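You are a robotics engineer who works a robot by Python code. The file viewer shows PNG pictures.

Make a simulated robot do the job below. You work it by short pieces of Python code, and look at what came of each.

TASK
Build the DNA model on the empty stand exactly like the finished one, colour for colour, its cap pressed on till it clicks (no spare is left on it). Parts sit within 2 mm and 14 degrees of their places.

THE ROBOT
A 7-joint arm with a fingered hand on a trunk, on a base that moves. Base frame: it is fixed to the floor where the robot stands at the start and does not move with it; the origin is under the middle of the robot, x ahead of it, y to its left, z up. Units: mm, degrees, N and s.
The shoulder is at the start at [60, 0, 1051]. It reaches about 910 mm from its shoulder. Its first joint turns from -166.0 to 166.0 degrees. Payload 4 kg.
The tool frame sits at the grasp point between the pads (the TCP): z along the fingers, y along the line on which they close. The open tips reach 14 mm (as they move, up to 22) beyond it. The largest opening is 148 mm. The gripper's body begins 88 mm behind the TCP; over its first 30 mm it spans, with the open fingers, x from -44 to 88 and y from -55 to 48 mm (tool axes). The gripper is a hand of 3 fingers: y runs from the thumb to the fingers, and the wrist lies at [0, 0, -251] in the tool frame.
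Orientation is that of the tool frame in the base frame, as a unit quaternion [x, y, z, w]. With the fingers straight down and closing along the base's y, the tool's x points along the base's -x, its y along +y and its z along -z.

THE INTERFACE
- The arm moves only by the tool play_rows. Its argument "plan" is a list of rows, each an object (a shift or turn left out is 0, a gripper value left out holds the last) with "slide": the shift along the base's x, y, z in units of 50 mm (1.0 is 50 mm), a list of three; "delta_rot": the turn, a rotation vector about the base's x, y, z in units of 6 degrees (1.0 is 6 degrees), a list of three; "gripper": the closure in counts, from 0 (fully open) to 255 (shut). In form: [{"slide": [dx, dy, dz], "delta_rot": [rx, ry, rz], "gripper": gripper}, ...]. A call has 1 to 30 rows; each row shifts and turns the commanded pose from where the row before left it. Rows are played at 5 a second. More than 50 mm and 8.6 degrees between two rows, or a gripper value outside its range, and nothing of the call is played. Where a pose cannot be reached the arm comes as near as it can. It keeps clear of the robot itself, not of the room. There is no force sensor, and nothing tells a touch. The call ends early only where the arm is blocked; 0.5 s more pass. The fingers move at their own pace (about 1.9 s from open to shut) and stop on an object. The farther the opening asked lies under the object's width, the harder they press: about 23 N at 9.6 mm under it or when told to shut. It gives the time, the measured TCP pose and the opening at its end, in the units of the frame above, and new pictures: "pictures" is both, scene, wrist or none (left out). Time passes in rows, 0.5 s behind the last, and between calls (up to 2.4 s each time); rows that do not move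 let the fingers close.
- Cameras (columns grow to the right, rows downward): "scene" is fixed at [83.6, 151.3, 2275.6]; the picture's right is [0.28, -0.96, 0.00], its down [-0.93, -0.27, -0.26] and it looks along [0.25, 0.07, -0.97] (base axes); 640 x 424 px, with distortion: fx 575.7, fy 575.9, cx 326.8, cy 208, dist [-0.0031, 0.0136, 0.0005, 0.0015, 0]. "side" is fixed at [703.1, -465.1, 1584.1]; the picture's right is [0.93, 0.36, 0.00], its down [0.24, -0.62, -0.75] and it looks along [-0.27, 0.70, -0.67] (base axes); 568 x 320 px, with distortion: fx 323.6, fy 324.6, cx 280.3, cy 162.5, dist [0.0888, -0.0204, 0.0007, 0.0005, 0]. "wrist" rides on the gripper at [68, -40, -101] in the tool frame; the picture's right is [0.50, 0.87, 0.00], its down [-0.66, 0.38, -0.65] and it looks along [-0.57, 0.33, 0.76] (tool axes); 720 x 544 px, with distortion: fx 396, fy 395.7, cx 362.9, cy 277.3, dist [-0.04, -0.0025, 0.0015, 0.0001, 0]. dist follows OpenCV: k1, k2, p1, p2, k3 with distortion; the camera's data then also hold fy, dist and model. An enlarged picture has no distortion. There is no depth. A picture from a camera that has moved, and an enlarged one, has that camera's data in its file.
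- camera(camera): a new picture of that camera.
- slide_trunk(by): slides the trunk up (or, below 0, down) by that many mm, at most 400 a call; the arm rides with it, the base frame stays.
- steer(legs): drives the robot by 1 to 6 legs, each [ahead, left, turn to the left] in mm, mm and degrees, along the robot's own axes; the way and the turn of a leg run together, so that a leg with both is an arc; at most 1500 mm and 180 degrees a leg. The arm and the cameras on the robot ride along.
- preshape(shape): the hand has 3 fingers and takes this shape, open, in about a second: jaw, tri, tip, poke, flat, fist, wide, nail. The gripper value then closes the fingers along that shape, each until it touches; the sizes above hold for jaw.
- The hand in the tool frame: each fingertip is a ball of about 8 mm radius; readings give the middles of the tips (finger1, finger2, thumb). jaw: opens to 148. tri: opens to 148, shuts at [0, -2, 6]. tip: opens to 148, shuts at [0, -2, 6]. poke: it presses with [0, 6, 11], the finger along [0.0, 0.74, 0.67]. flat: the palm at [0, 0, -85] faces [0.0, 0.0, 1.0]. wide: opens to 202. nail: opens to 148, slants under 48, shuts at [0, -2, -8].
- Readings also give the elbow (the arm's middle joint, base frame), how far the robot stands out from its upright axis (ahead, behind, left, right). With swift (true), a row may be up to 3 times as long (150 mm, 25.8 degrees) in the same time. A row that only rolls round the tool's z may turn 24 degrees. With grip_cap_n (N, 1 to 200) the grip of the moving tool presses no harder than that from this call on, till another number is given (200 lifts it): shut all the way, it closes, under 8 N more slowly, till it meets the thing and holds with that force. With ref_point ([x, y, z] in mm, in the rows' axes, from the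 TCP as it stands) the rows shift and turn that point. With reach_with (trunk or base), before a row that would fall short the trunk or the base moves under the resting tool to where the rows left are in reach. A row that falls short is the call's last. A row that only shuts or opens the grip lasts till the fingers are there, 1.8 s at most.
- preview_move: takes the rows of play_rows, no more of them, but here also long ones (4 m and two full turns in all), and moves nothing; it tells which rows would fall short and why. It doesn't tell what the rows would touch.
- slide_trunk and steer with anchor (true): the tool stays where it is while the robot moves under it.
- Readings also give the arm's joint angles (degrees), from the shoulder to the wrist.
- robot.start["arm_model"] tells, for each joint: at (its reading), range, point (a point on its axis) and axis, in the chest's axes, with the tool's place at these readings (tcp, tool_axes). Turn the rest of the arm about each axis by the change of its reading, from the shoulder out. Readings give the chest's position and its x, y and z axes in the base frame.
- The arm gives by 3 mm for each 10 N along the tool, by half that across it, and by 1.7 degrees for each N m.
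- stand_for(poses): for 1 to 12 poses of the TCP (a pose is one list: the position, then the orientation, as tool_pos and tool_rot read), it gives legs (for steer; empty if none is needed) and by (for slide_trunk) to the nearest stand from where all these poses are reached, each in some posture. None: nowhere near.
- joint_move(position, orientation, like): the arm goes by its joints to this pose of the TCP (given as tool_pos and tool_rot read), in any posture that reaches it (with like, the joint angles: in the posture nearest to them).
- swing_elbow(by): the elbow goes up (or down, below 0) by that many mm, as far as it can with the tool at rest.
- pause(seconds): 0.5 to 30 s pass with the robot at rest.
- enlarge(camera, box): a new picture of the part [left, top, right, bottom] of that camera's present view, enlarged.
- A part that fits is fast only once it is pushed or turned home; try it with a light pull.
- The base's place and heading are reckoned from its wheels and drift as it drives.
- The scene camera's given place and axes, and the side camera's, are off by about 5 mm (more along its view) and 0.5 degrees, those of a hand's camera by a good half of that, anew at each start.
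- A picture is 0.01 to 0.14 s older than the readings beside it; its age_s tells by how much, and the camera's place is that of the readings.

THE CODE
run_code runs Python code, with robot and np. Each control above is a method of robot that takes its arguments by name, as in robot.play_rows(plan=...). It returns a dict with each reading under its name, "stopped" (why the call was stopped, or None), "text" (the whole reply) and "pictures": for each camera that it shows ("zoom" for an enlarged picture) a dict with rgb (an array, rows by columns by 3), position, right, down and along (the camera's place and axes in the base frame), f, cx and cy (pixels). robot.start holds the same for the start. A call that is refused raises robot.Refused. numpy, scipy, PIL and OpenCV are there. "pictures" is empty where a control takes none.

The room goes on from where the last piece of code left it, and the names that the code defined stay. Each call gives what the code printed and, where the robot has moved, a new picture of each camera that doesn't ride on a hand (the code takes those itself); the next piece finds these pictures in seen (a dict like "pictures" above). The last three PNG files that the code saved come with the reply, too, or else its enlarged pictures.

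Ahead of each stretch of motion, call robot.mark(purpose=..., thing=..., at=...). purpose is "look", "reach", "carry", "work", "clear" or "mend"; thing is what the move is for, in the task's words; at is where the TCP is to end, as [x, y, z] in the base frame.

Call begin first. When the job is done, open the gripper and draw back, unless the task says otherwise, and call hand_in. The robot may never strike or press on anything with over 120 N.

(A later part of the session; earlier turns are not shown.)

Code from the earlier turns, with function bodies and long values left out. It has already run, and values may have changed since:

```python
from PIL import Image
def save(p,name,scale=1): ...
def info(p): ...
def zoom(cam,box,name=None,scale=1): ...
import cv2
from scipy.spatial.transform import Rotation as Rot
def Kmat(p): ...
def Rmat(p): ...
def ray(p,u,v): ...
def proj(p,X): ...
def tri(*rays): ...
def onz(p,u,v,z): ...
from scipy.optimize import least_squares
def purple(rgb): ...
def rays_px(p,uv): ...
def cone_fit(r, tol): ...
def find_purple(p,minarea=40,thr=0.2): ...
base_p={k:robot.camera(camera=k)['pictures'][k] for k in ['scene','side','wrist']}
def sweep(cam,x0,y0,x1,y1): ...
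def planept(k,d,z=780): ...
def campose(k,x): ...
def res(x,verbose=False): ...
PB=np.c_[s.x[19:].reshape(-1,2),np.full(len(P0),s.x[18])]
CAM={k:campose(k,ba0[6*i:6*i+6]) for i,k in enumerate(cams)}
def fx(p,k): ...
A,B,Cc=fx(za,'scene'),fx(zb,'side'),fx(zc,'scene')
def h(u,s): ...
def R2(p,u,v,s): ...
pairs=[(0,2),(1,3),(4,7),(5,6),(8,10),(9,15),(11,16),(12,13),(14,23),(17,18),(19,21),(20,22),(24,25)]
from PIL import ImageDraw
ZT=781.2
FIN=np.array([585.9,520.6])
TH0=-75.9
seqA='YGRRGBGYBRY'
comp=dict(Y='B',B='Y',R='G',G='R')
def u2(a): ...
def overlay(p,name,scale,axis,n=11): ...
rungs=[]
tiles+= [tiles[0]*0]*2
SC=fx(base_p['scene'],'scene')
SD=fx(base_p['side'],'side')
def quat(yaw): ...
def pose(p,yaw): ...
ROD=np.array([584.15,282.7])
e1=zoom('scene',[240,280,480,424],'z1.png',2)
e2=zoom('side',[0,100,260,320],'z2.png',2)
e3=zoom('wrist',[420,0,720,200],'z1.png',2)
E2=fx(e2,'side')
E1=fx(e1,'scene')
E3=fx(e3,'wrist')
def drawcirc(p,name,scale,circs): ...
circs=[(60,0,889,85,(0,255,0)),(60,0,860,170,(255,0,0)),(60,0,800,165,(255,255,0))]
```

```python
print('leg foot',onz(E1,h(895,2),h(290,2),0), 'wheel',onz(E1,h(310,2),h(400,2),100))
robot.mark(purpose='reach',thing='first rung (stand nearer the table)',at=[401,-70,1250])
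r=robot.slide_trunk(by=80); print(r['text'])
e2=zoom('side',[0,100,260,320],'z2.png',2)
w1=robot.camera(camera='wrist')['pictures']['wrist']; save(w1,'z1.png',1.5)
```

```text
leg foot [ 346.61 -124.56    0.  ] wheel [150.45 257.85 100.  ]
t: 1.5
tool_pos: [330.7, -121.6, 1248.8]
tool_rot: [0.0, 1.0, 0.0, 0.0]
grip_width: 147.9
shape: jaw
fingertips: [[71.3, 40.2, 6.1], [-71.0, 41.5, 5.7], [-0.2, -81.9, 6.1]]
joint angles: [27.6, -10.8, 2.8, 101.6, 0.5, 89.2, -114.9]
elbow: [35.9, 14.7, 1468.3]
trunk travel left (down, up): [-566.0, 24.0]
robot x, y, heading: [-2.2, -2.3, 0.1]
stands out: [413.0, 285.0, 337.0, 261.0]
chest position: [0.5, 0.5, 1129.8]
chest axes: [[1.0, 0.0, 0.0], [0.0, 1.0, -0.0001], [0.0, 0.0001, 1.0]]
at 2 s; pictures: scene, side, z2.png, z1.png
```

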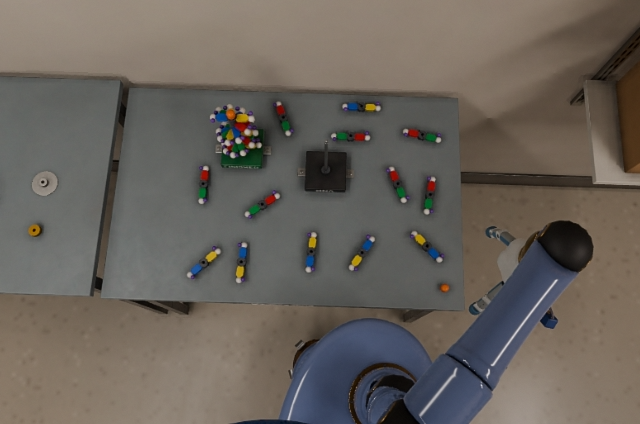

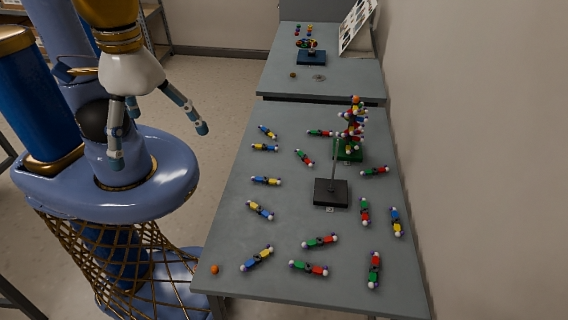

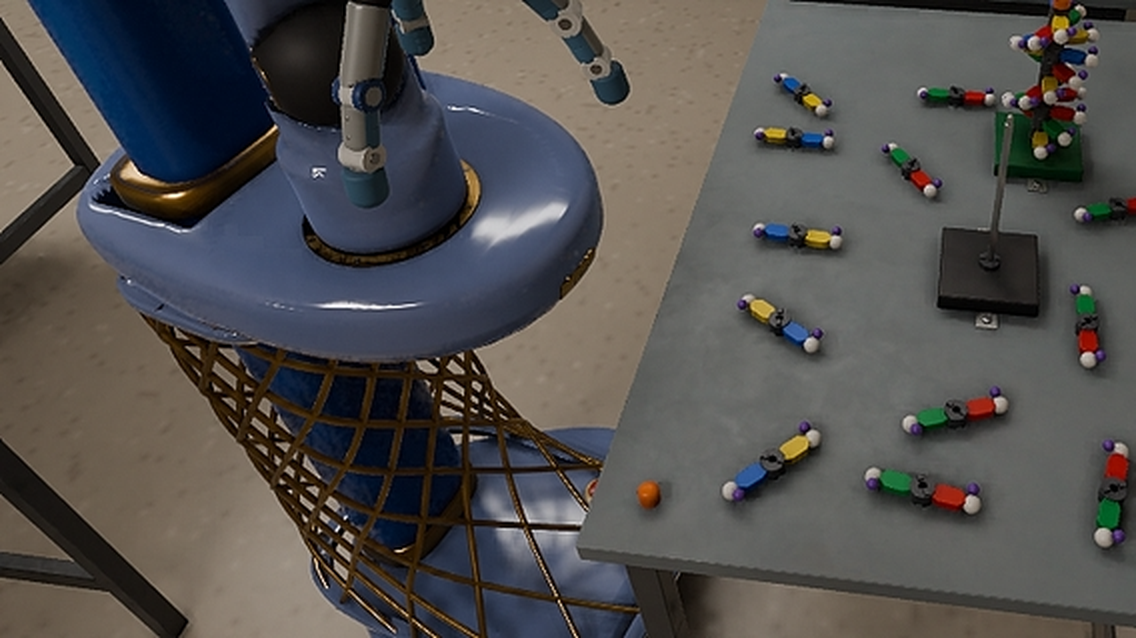

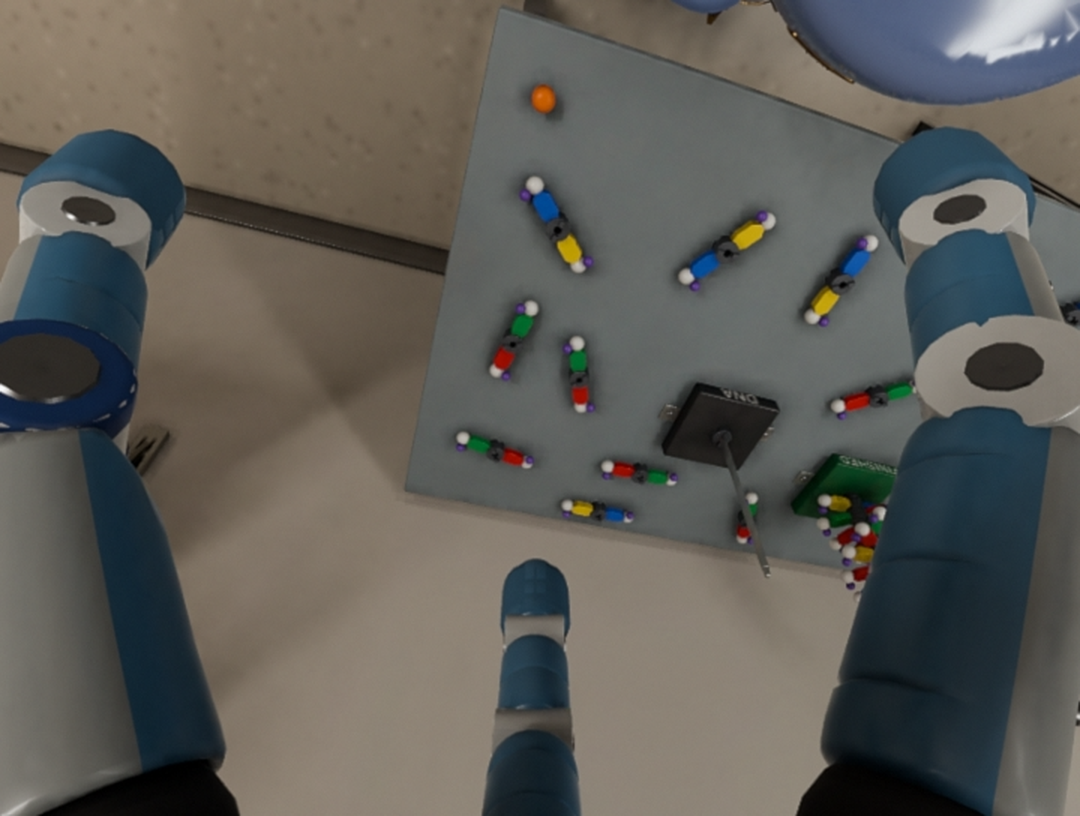

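```python
for z in (50,150,250,350):
    print(z,'ring',onz(E3,h(270,2),h(135,2),z),onz(E3,h(150,2),h(90,2),z),'spikes',onz(E3,h(285,2),h(172,2),z),onz(E3,h(25,2),h(75,2),z),'scene spike',onz(E1,h(530,2),h(312,2),z),onz(E1,h(455,2),h(358,2),z))
e4=zoom('wrist',[300,0,540,120],'z1.png',2)
e5=zoom('side',[90,230,250,320]); Image.fromarray(np.clip(e5['rgb']*2.0,0,255).astype(np.uint8)).resize((1136,638),Image.LANCZOS).save('z2.png')
```

```text
50 ring [224.14 171.    50.  ] [242.    97.36  50.  ] spikes [233.56 190.64  50.  ] [271.99  31.42  50.  ] scene spike [253.74 127.65  50.  ] [208.19 170.05  50.  ]
150 ring [227.16 143.72 150.  ] [243.56  76.11 150.  ] spikes [235.81 161.75 150.  ] [271.09  15.57 150.  ] scene spike [246.1  128.68 150.  ] [202.6  169.17 150.  ]
250 ring [230.18 116.44 250.  ] [245.12  54.86 250.  ] spikes [238.05 132.86 250.  ] [270.19  -0.28 250.  ] scene spike [238.47 129.71 250.  ] [197.01 168.29 250.  ]
350 ring [233.2   89.15 350.  ] [246.67  33.61 350.  ] spikes [240.3  103.97 350.  ] [269.29 -16.12 350.  ] scene spike [230.83 130.73 350.  ] [191.43 167.41 350.  ]
at 2 s; pictures: z1.png, z2.png
```

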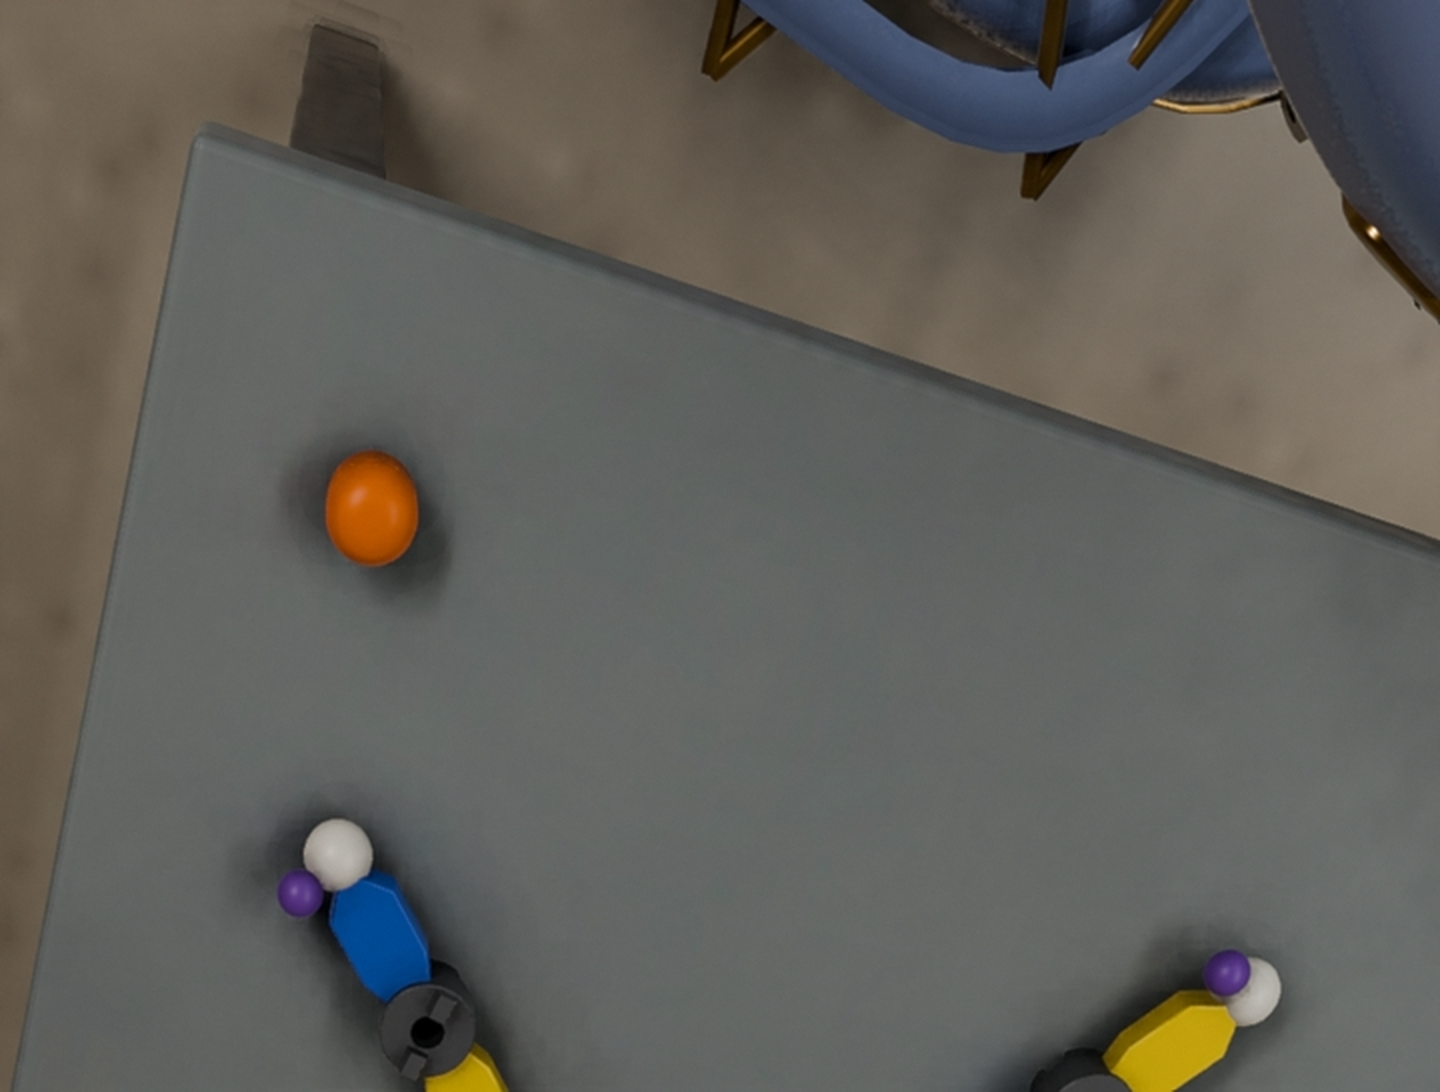

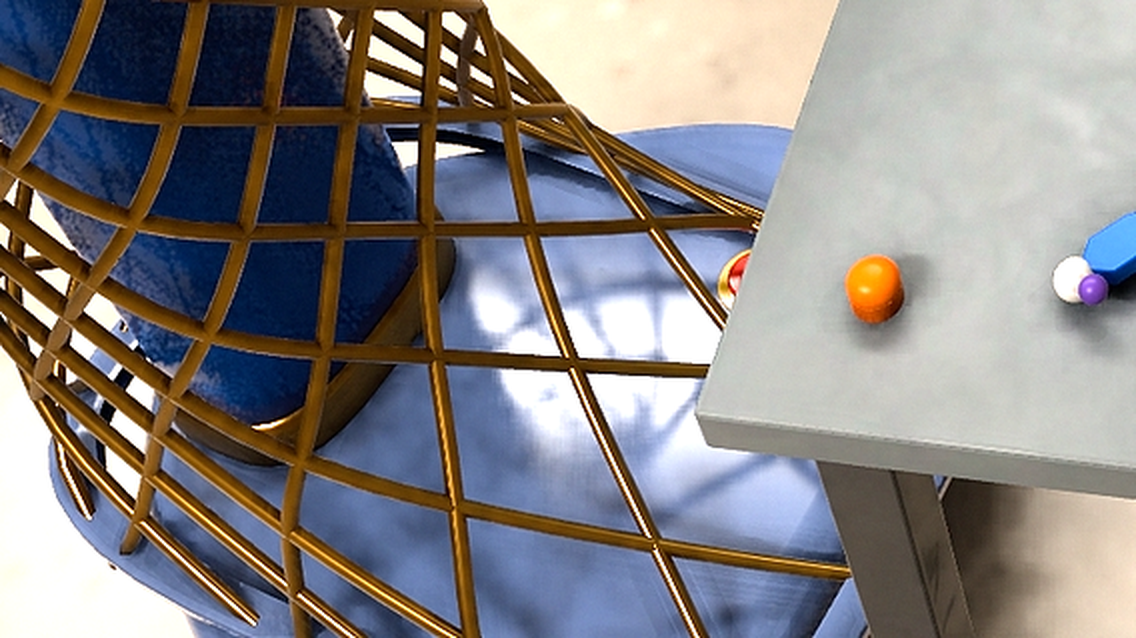

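```python
robot.mark(purpose='reach',thing='first rung (stand nearer the table)',at=[396,-47,1249])
r=robot.steer(legs=[[65,75,0]]); print(r['text']); last=r
w2=robot.camera(camera='wrist')['pictures']['wrist']; save(w2,'z1.png',1.5)
```

```text
t: 3.1
tool_pos: [394.9, -45.4, 1249.7]
tool_rot: [0.0, 1.0, 0.0, 0.0]
grip_width: 147.9
shape: jaw
fingertips: [[71.3, 40.2, 6.1], [-71.0, 41.5, 5.7], [-0.2, -81.9, 6.1]]
joint angles: [27.6, -10.8, 2.8, 101.5, 0.5, 89.3, -114.8]
elbow: [102.2, 91.3, 1468.2]
trunk travel left (down, up): [-566.0, 24.0]
robot x, y, heading: [66.9, 75.3, -0.1]
stands out: [413.0, 341.0, 337.0, 318.0]
chest position: [65.7, 77.2, 1129.1]
chest axes: [[1.0, 0.0, 0.0001], [0.0, 1.0, 0.0001], [-0.0001, -0.0001, 1.0]]
at 3 s; pictures: scene, side, z1.png
```

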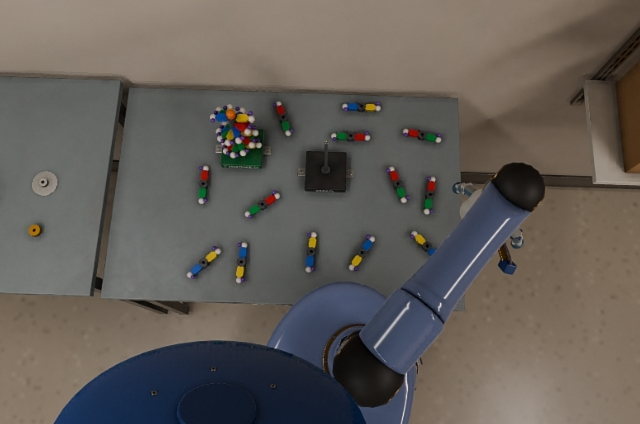

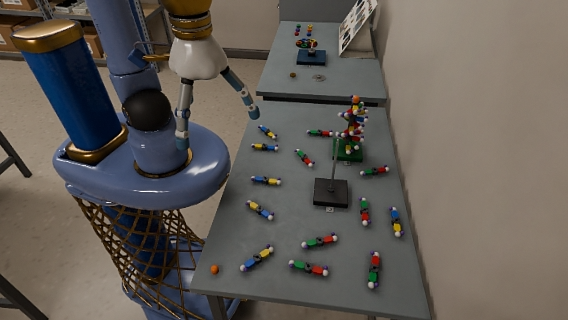

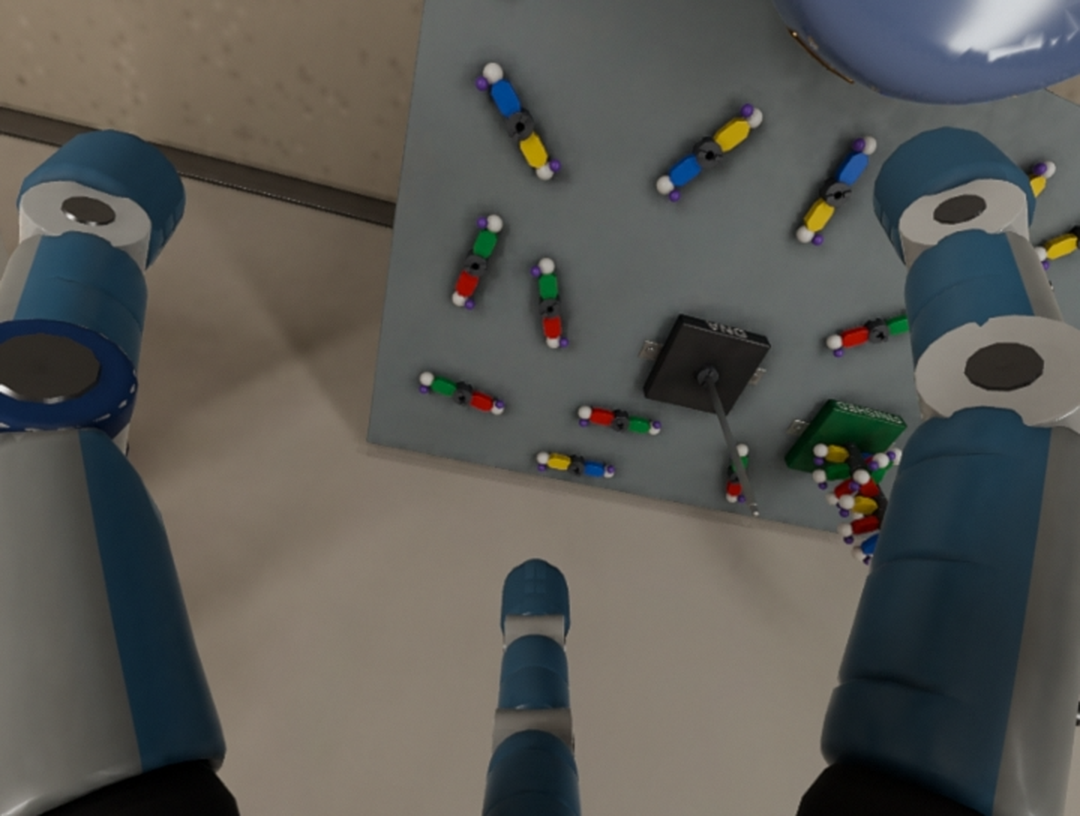

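```python
print(last['tool_rot'], type(last['tool_rot']))
LM={i:PB[i].copy() for i in range(len(PB))}   # purple balls lying on the table (world frame)
def setpose(p,o,R):
    q=dict(p); q['position']=np.array(o); q['right'],q['down'],q['along']=R; return q
def zoom_at(cam,u,v,mag):
    H,W=base_p[cam]['rgb'].shape[:2]; w,hh=W/mag,H/mag
    x=int(np.clip(u-w/2,0,W-w)); y=int(np.clip(v-hh/2,0,H-hh))
    return zoom(cam,[x,y,int(x+w),int(y+hh)])
def detect(cam,pose_,Xs,mag=5,tol=6.0,qmin=0.55,keep=None):
    # purple balls near the predicted places Xs (dict); returns dict of detections (rays in camera axes)
    o,R=pose_; bp=setpose(base_p[cam],o,R); H,W=bp['rgb'].shape[:2]; out={}; todo={}
    for k,X in Xs.items():
        c=R@(X-o)
        if c[2]<20 or abs(c[0]/c[2])>1.1 or abs(c[1]/c[2])>0.9: continue
        u,v=proj(bp,X)[0]
        if 6<u<W-6 and 6<v<H-6: todo[k]=(u,v)
    while todo:
        k0=next(iter(todo)); u,v=todo[k0]
        D=np.linalg.norm(Xs[k0]-o); m=min(mag,max(1.5,60/(5.5/D*bp['f'])))
        p=zoom_at(cam,u,v,m); ds=find_purple(p)
        if keep is not None: keep.append(p)
        for k in list(todo):
            c=R@(Xs[k]-o); D=np.linalg.norm(c); c=c/D
            cand=[(np.linalg.norm(d['c']-c)*D,d) for d in ds if d['q']>qmin and abs(np.sin(d['al'])*D-5.47)<0.45]
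            if cand:
                e,d=min(cand,key=lambda t:t[0])
                if e<tol: out[k]=d; todo.pop(k); continue
            if k==k0: todo.pop(k)
    return out
def pnp(pose_,Xs,ds,sp=5,sr=1.0):
    o0,R0=pose_
    def P(x): return o0+x[:3],R0@Rot.from_rotvec(np.radians(x[3:])).as_matrix().T
    def f(x):
        o,R=P(x); r=[]
        for k,d in ds.items():
            v=R@(Xs[k]-o); D=np.linalg.norm(v); r+=list((v/D-d['c'])*D/0.08)
        return np.r_[r,x[:3]/sp,x[3:]/sr]
    s=least_squares(f,np.zeros(6),loss='soft_l1'); r=f(s.x)[:-6]*0.08
    return P(s.x),np.sqrt(np.mean(r**2)),np.sqrt(np.diag(np.linalg.inv(s.jac.T@s.jac)))
nom=(w2['position'],Rmat(w2))
ds=detect('wrist',nom,LM,tol=10); (o,R),rms,sd=pnp(nom,LM,ds)
print(len(ds),rms,sd,o-nom[0],np.degrees(Rot.from_matrix(R.T@nom[1]).as_rotvec()))
HE=[dict(nom=nom,ds=ds,X={k:LM[k].copy() for k in ds},tp=np.array(last['tool_pos']),tr=np.array(last['tool_rot']))]
def rowsfor(p0,y0,targets):
    rows=[]
    for p,y in targets:
        rows.append(dict(slide=[float(v) for v in (np.array(p)-p0)/50],delta_rot=[0,0,float((y-y0)/6)])); p0=np.array(p); y0=y
    return rows
pv=robot.preview_move(plan=rowsfor(np.array(last['tool_pos']),180,[([459,-30,860],238.2),([459,-30,798],238.2),([459,-30,900],238.2),([584,283,1045],104.3),([584,283,935],104.3),([584,283,1045],104.3),([761,56,900],90.8),([761,56,798],90.8)]))
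print(pv['text'])
```

```text
[0.0, 1.0, 0.0, 0.0] <class 'list'>
20 0.04406293923697301 [0.15 0.17 0.16 0.02 0.01 0.01] [-0.5   1.84 -0.64] [0.13 0.16 0.12]
every row is in reach
fingertips at the last pose, as now bent (base frame): [[802.0, 128.0, 792.0], [804.0, -14.0, 792.0], [680.0, 55.0, 792.0]]
at 3 s; pictures: scene, side, 110_zoom.png, 111_zoom.png, 112_zoom.png
```

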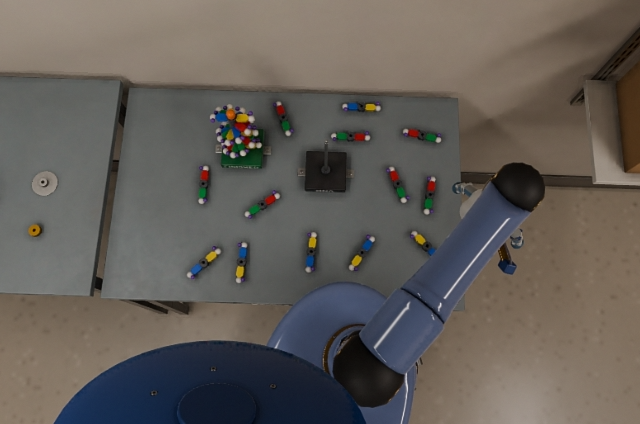

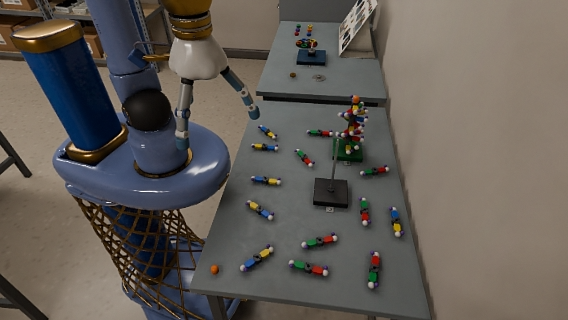

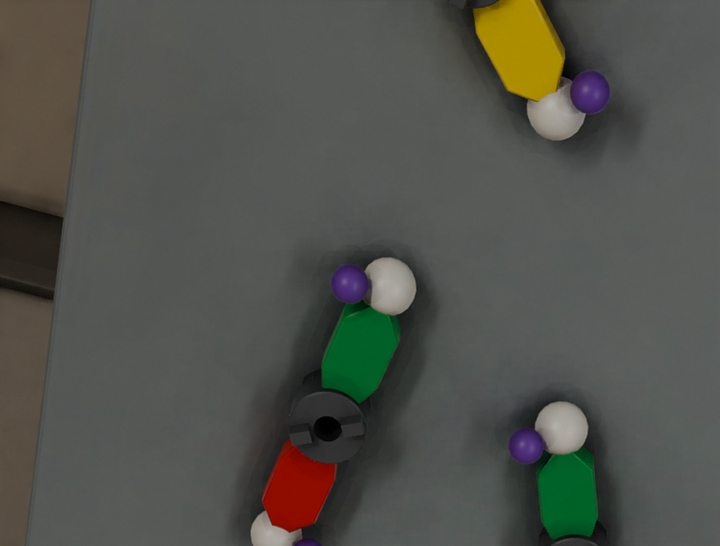

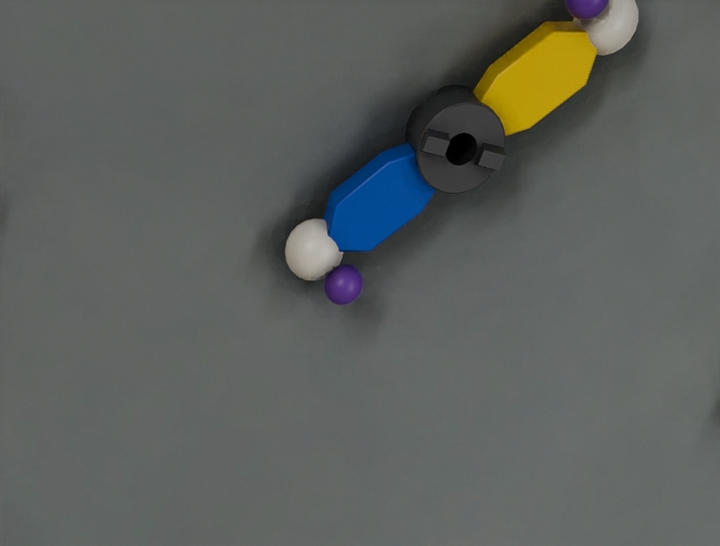

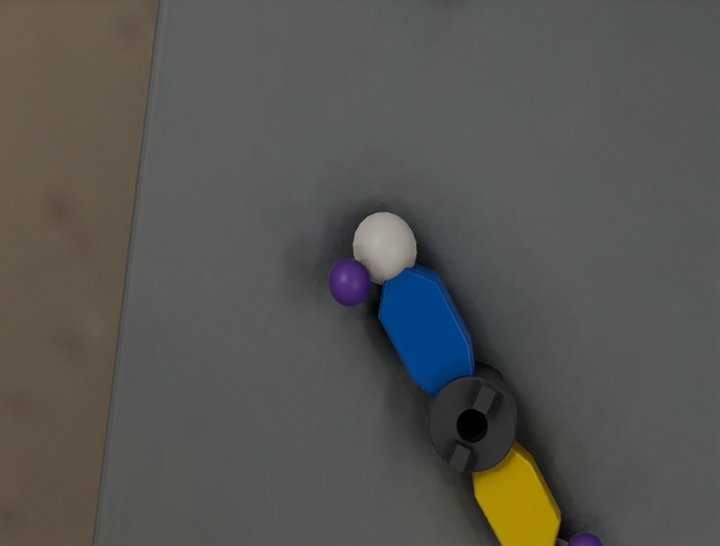

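```python
cmd=dict(p=np.array(last['tool_pos'],float),yaw=180.0,g=0)
def play(tg,**kw):
    # tg: list of (pos, yaw, grip) in the robot's frame
    global last
    for i in range(0,len(tg),30):
        rows=[]; p0=cmd['p'].copy(); y0=cmd['yaw']; g0=cmd['g']
        for p,y,g in tg[i:i+30]:
            row=dict(slide=[float(v) for v in (np.array(p)-p0)/50],delta_rot=[0.,0.,float((y-y0)/6)])
            if g is not None: row['gripper']=int(round(g)); g0=int(round(g))
            rows.append(row); p0=np.array(p,float); y0=y
        last=robot.play_rows(plan=rows,**kw); cmd.update(p=p0,yaw=y0,g=g0)
        if last['stopped']: print('STOPPED',last['stopped']); print(last['text']); break
    return last
def path(wps,g=None,vmax=46,wmax=8.3,blend=40,acc=2.0,vend=None):
    # wps: list of (pos,yaw); corners are rounded, the speed is eased at both ends
    P=[np.r_[cmd['p'],cmd['yaw']]]+[np.r_[np.array(p,float),y] for p,y in wps]; pts=[P[0]]
    for i in range(1,len(P)-1):
        a,b,c=P[i-1],P[i],P[i+1]; bl=blend[i-1] if np.ndim(blend) else blend
        la,lc=np.linalg.norm((b-a)[:3]),np.linalg.norm((c-b)[:3])
        s=b+(a-b)*min(bl/max(la,1e-6),0.5 if i>1 else 0.9); e=b+(c-b)*min(bl/max(lc,1e-6),0.5 if i<len(P)-2 else 0.9)
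        pts+=[(1-t)**2*s+2*t*(1-t)*b+t*t*e for t in np.linspace(0,1,15)]
    pts=np.array(pts+[P[-1]]); d=np.diff(pts,axis=0)
    S=np.r_[0,np.cumsum(np.maximum(np.linalg.norm(d[:,:3],axis=1)/vmax,np.abs(d[:,3])/wmax)+1e-9)]; L=S[-1]
    n=max(1,int(np.ceil(L)))
    while True:
        i=np.arange(n); v=np.minimum(1,np.minimum((i+1)/(acc+0.5),(n-i-0.3)/(acc+0.7)))
        if v.sum()>=L: break
        n+=1
    s=np.cumsum(v)/v.sum()*L
    Q=np.stack([np.interp(s,S,pts[:,j]) for j in range(4)],1)
    return [(q[:3],q[3],g) for q in Q]
def yaw_of(q):
    M=Rot.from_quat(q).as_matrix(); return np.degrees(np.arctan2(M[1,0],M[0,0]))
def show():
    M=Rot.from_quat(last['tool_rot']).as_matrix()
    print('t',last['t'],'cmd',cmd['p'],round(cmd['yaw'],2),'read',last['tool_pos'],round(yaw_of(last['tool_rot']),2),'tilt',np.degrees(M[:2,2]),'w',last['grip_width'],'tips',last['fingertips'],'J',last['joint angles'],'trunk',last['trunk travel left (down, up)'])
DY=4.9; ZP=ZT+16.5; GOPEN=158
def grasp_xy(c,yaw): return np.array(c)+DY*u2(yaw-90)
tgt=np.r_[grasp_xy(rungs[12]['c'],238.2)+[0.5,-1.8],ZP+35]
robot.mark(purpose='reach',thing='yellow-blue rung for level 1',at=[float(tgt[0]),float(tgt[1]),ZP])
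tg=path([(tgt,238.2)],g=GOPEN); print(len(tg))
play(tg); show(); print(last['text'])
w3=robot.camera(camera='wrist')['pictures']['wrist']; save(w3,'z1.png',1.5)
u,v=proj(SD,tgt)[0]; v3=zoom_at('side',u,v,4); save(v3,'z2.png',2)
```

```text
12
t 5.8 cmd [455.49 -29.1  832.7 ] 238.2 read [454.6, -29.6, 833.7] -121.85 tilt [0.1  0.06] w 56.7 tips [[30.9, 17.7, 6.5], [-31.1, 18.5, 6.1], [-0.2, -36.5, 5.8]] J [23.8, 35.3, 6.5, 129.0, -13.1, 16.3, -154.1] trunk [-566.0, 24.0]
t: 5.8
tool_pos: [454.6, -29.6, 833.7]
tool_rot: [-0.486, 0.874, 0.0, 0.001]
grip_width: 56.7
shape: jaw
fingertips: [[30.9, 17.7, 6.5], [-31.1, 18.5, 6.1], [-0.2, -36.5, 5.8]]
joint angles: [23.8, 35.3, 6.5, 129.0, -13.1, 16.3, -154.1]
elbow: [332.7, -10.4, 1382.5]
joints allow a turn about the tool's z of: [360.0, -70.0]
trunk travel left (down, up): [-566.0, 24.0]
robot x, y, heading: [66.7, 75.1, -0.1]
stands out: [459.0, 340.0, 337.0, 318.0]
chest position: [64.4, 75.7, 1129.9]
chest axes: [[1.0, 0.0001, 0.0], [-0.0001, 1.0, 0.0001], [0.0, -0.0001, 1.0]]
at 6 s; pictures: scene, side, z1.png, z2.png
```

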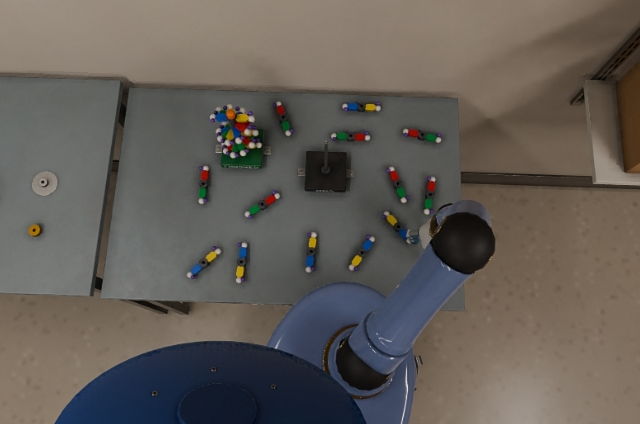

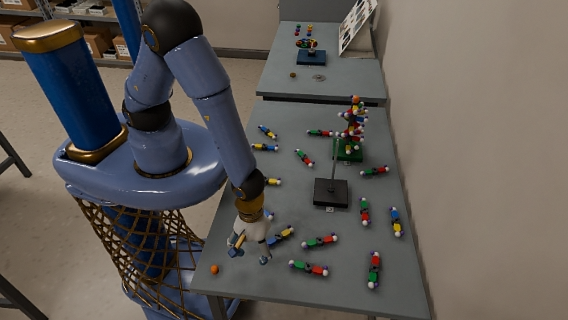

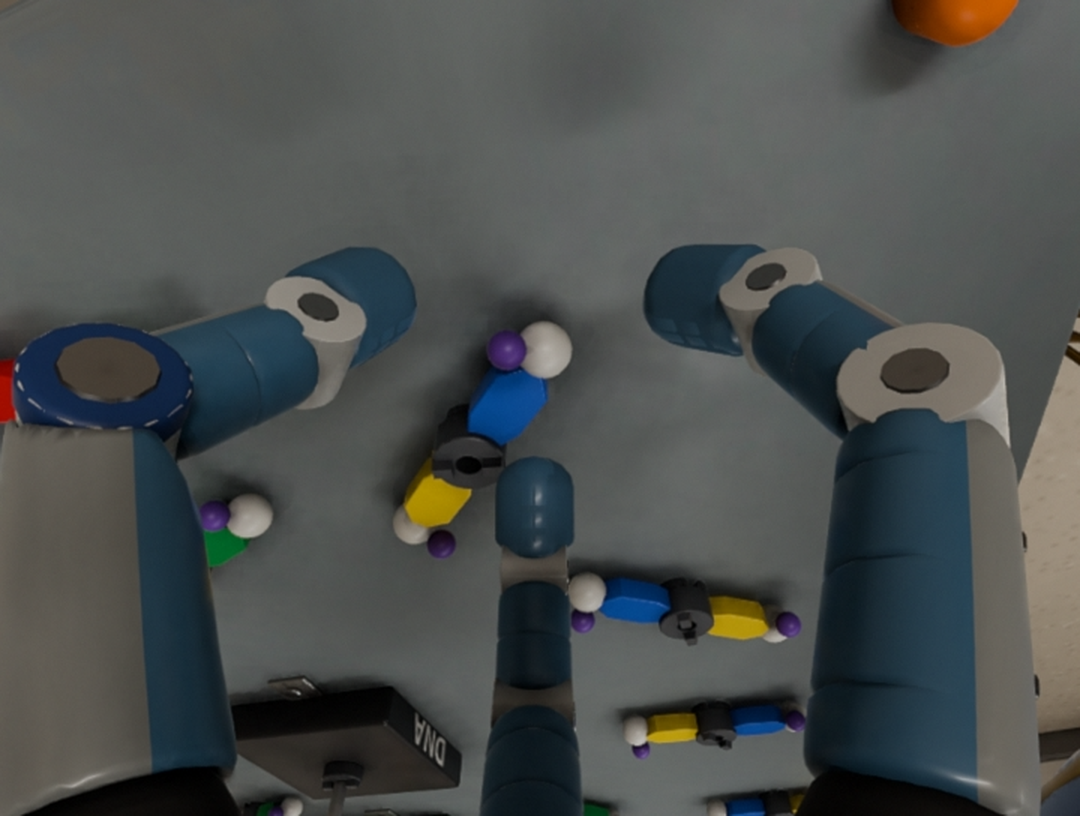

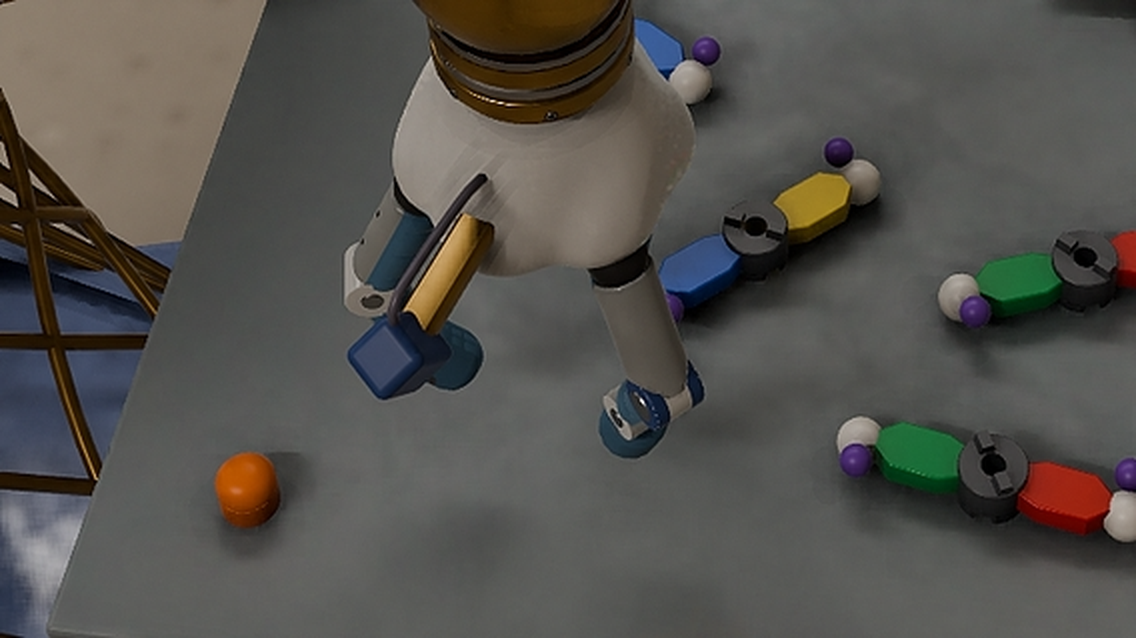

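```python
def cam_pose(k): return CAM[k]
def survey(verbose=True):
    out={}
    for cam in ('side','scene'):
        ds=detect(cam,CAM[cam],LM,tol=8); o,R=CAM[cam]
        for k,d in ds.items():
            r=R.T@d['c']; X=o+r*(LM[k][2]-o[2])/r[2]; out.setdefault(k,[]).append(X-LM[k])
    for k in LM:
        if k not in out: print('not seen',k,LM[k])
        elif np.abs(out[k]).max()>0.5: print('moved',k,out[k])
    return out
sv=survey()
V3=fx(v3,'side')
print(onz(V3,h(839,2),h(152,2),796.24),onz(V3,h(755,2),h(226,2),ZT+17))
nom=(w3['position'],Rmat(w3))
LM.pop(24);LM.pop(25)
ds=detect('wrist',nom,LM,tol=8); (o,R),rms,sd=pnp(nom,LM,ds)
print(list(ds),rms,sd,o-nom[0],np.degrees(Rot.from_matrix(R.T@nom[1]).as_rotvec()))
HE.append(dict(nom=nom,ds=ds,X={k:LM[k].copy() for k in ds},tp=np.array(last['tool_pos']),tr=np.array(last['tool_rot'])))
W3=setpose(w3,o,R)
a_,b_=onz(W3,h(506,1.5),h(350,1.5),796.24),onz(W3,h(441,1.5),h(544,1.5),796.24); print(a_,b_,np.linalg.norm(a_-b_),(a_+b_)/2,np.degrees(np.arctan2(*(b_-a_)[1::-1]))-14.2)
save(w3,'z1.png')
```

```text
moved 24 [array([-0.2 , -1.37,  0.  ])]
not seen 25 [445.21 -73.75 796.24]
[505.    98.57 796.24] [488.58  55.1  798.2 ]
[13, 12, 14, 21, 23] 0.014627980203932625 [0.28 0.14 0.2  0.04 0.05 0.04] [-2.74 -0.58  0.59] [-0.17  0.21  0.09]
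[463.44 -17.05 796.24] [494.25  69.77 796.24] 92.12664902952912 [478.84  26.36 796.24] 56.264255165035436
at 6 s; pictures: z1.png
```

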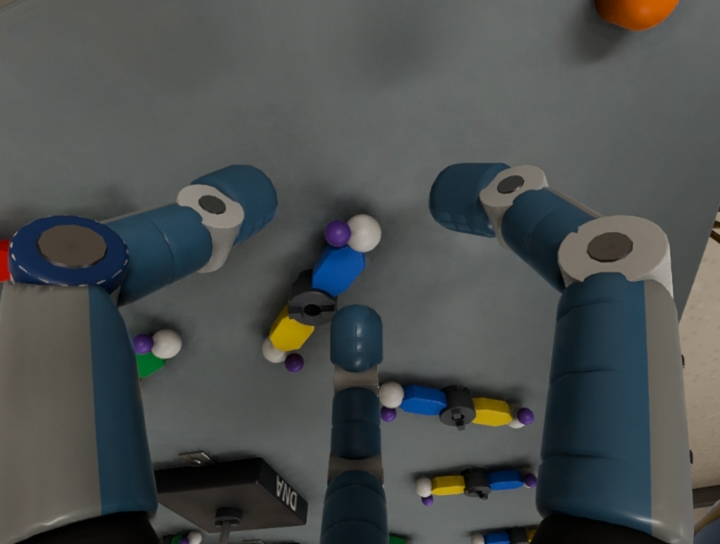

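```python
w4=robot.camera(camera='wrist'); print(w4['text'][:200]); w4=w4['pictures']['wrist']; save(w4,'z1.png',1.5)
def balls(c,th,z=None):
    z=ZT+15.04 if z is None else z
    return {'a':np.r_[np.array(c)[:2]+46.02*u2(th+14.2),z],'b':np.r_[np.array(c)[:2]-46.02*u2(th+14.2),z]}
nom=(w4['position'],Rmat(w4))
ds=detect('wrist',nom,LM,tol=8); WP,rms,sd=pnp(nom,LM,ds)
print(list(ds),rms,sd,WP[0]-nom[0],np.degrees(Rot.from_matrix(WP[1].T@nom[1]).as_rotvec()))
for cam,ps in (('wrist',WP),('side',CAM['side']),('scene',CAM['scene'])):
    Xs=balls([488.6,55.1],55); d=detect(cam,ps,Xs,tol=15)
    for k in d:
        r=ps[1].T@d[k]['c']; print(cam,k,ps[0]+r*(796.24-ps[0][2])/r[2])
```

```text
taken
[13, 12, 14, 21, 23] 0.011442527898842097 [0.27 0.14 0.2  0.04 0.05 0.03] [-2.62 -0.59  0.28] [-0.12  0.28  0.15]
wrist a [504.98  98.62 796.24]
wrist b [472.77  12.43 796.24]
side a [504.86  98.42 796.24]
side b [472.93  12.64 796.24]
scene a [505.12  98.57 796.24]
at 6 s; pictures: z1.png
```

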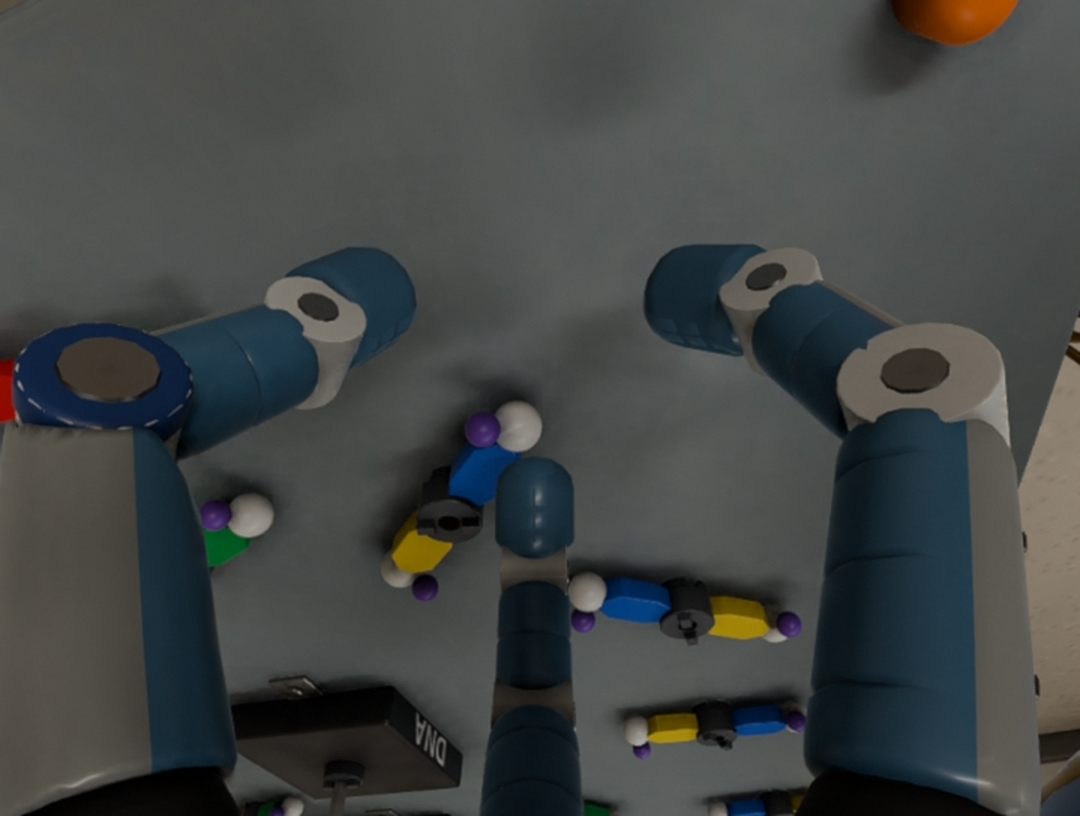

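```python
rungs[12].update(c=np.array([488.9,55.5]),th=55.35)
def toolT(r=None):
    r=r or last; return np.array(r['tool_pos'],float),Rot.from_quat(r['tool_rot']).as_matrix()
def sphere_outline(p,X,rad):
    d=X-p['position']; D=np.linalg.norm(d); d=d/D; a=np.cross(d,[0,0,1.]); a/=np.linalg.norm(a); b=np.cross(d,a)
    k=rad/D; t=np.linspace(0,2*np.pi,60)
    return proj(p,p['position']+D*(np.sqrt(1-k*k)*d+k*(np.outer(np.cos(t),a)+np.outer(np.sin(t),b))))
def draw(p,scale,curves,gain=1.4):
    im=Image.fromarray(np.clip(p['rgb']*gain,0,255).astype(np.uint8)).resize((int(p['rgb'].shape[1]*scale),int(p['rgb'].shape[0]*scale)),Image.LANCZOS); d=ImageDraw.Draw(im)
    for c,col in curves: d.line([tuple(q) for q in (c+0.5)*scale],fill=col,width=1)
    return im
tp,TM=toolT(); tips=[tp+TM@np.array(t) for t in last['fingertips']]; print(tips)
pw=setpose(zoom('wrist',[170,130,560,400]),*WP)
draw(pw,2,[(sphere_outline(pw,X,8),(255,255,0)) for X in tips]).save('z1.png')
u,v=proj(SD,np.mean(tips,0))[0]; ps=fx(zoom_at('side',u,v,7),'side')
draw(ps,2.5,[(sphere_outline(ps,X,8),(255,255,0)) for X in tips]).save('z2.png')
u,v=proj(SC,np.mean(tips,0))[0]; pc=fx(zoom_at('scene',u,v,8),'scene')
draw(pc,2,[(sphere_outline(pc,X,8),(255,255,0)) for X in tips]).save('z3.png')
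```

```text
[array([423.27, -46.5 , 827.13]), array([455.31,   6.59, 827.64]), array([485.72, -48.68, 827.94])]
at 6 s; pictures: z1.png, z2.png, z3.png
```

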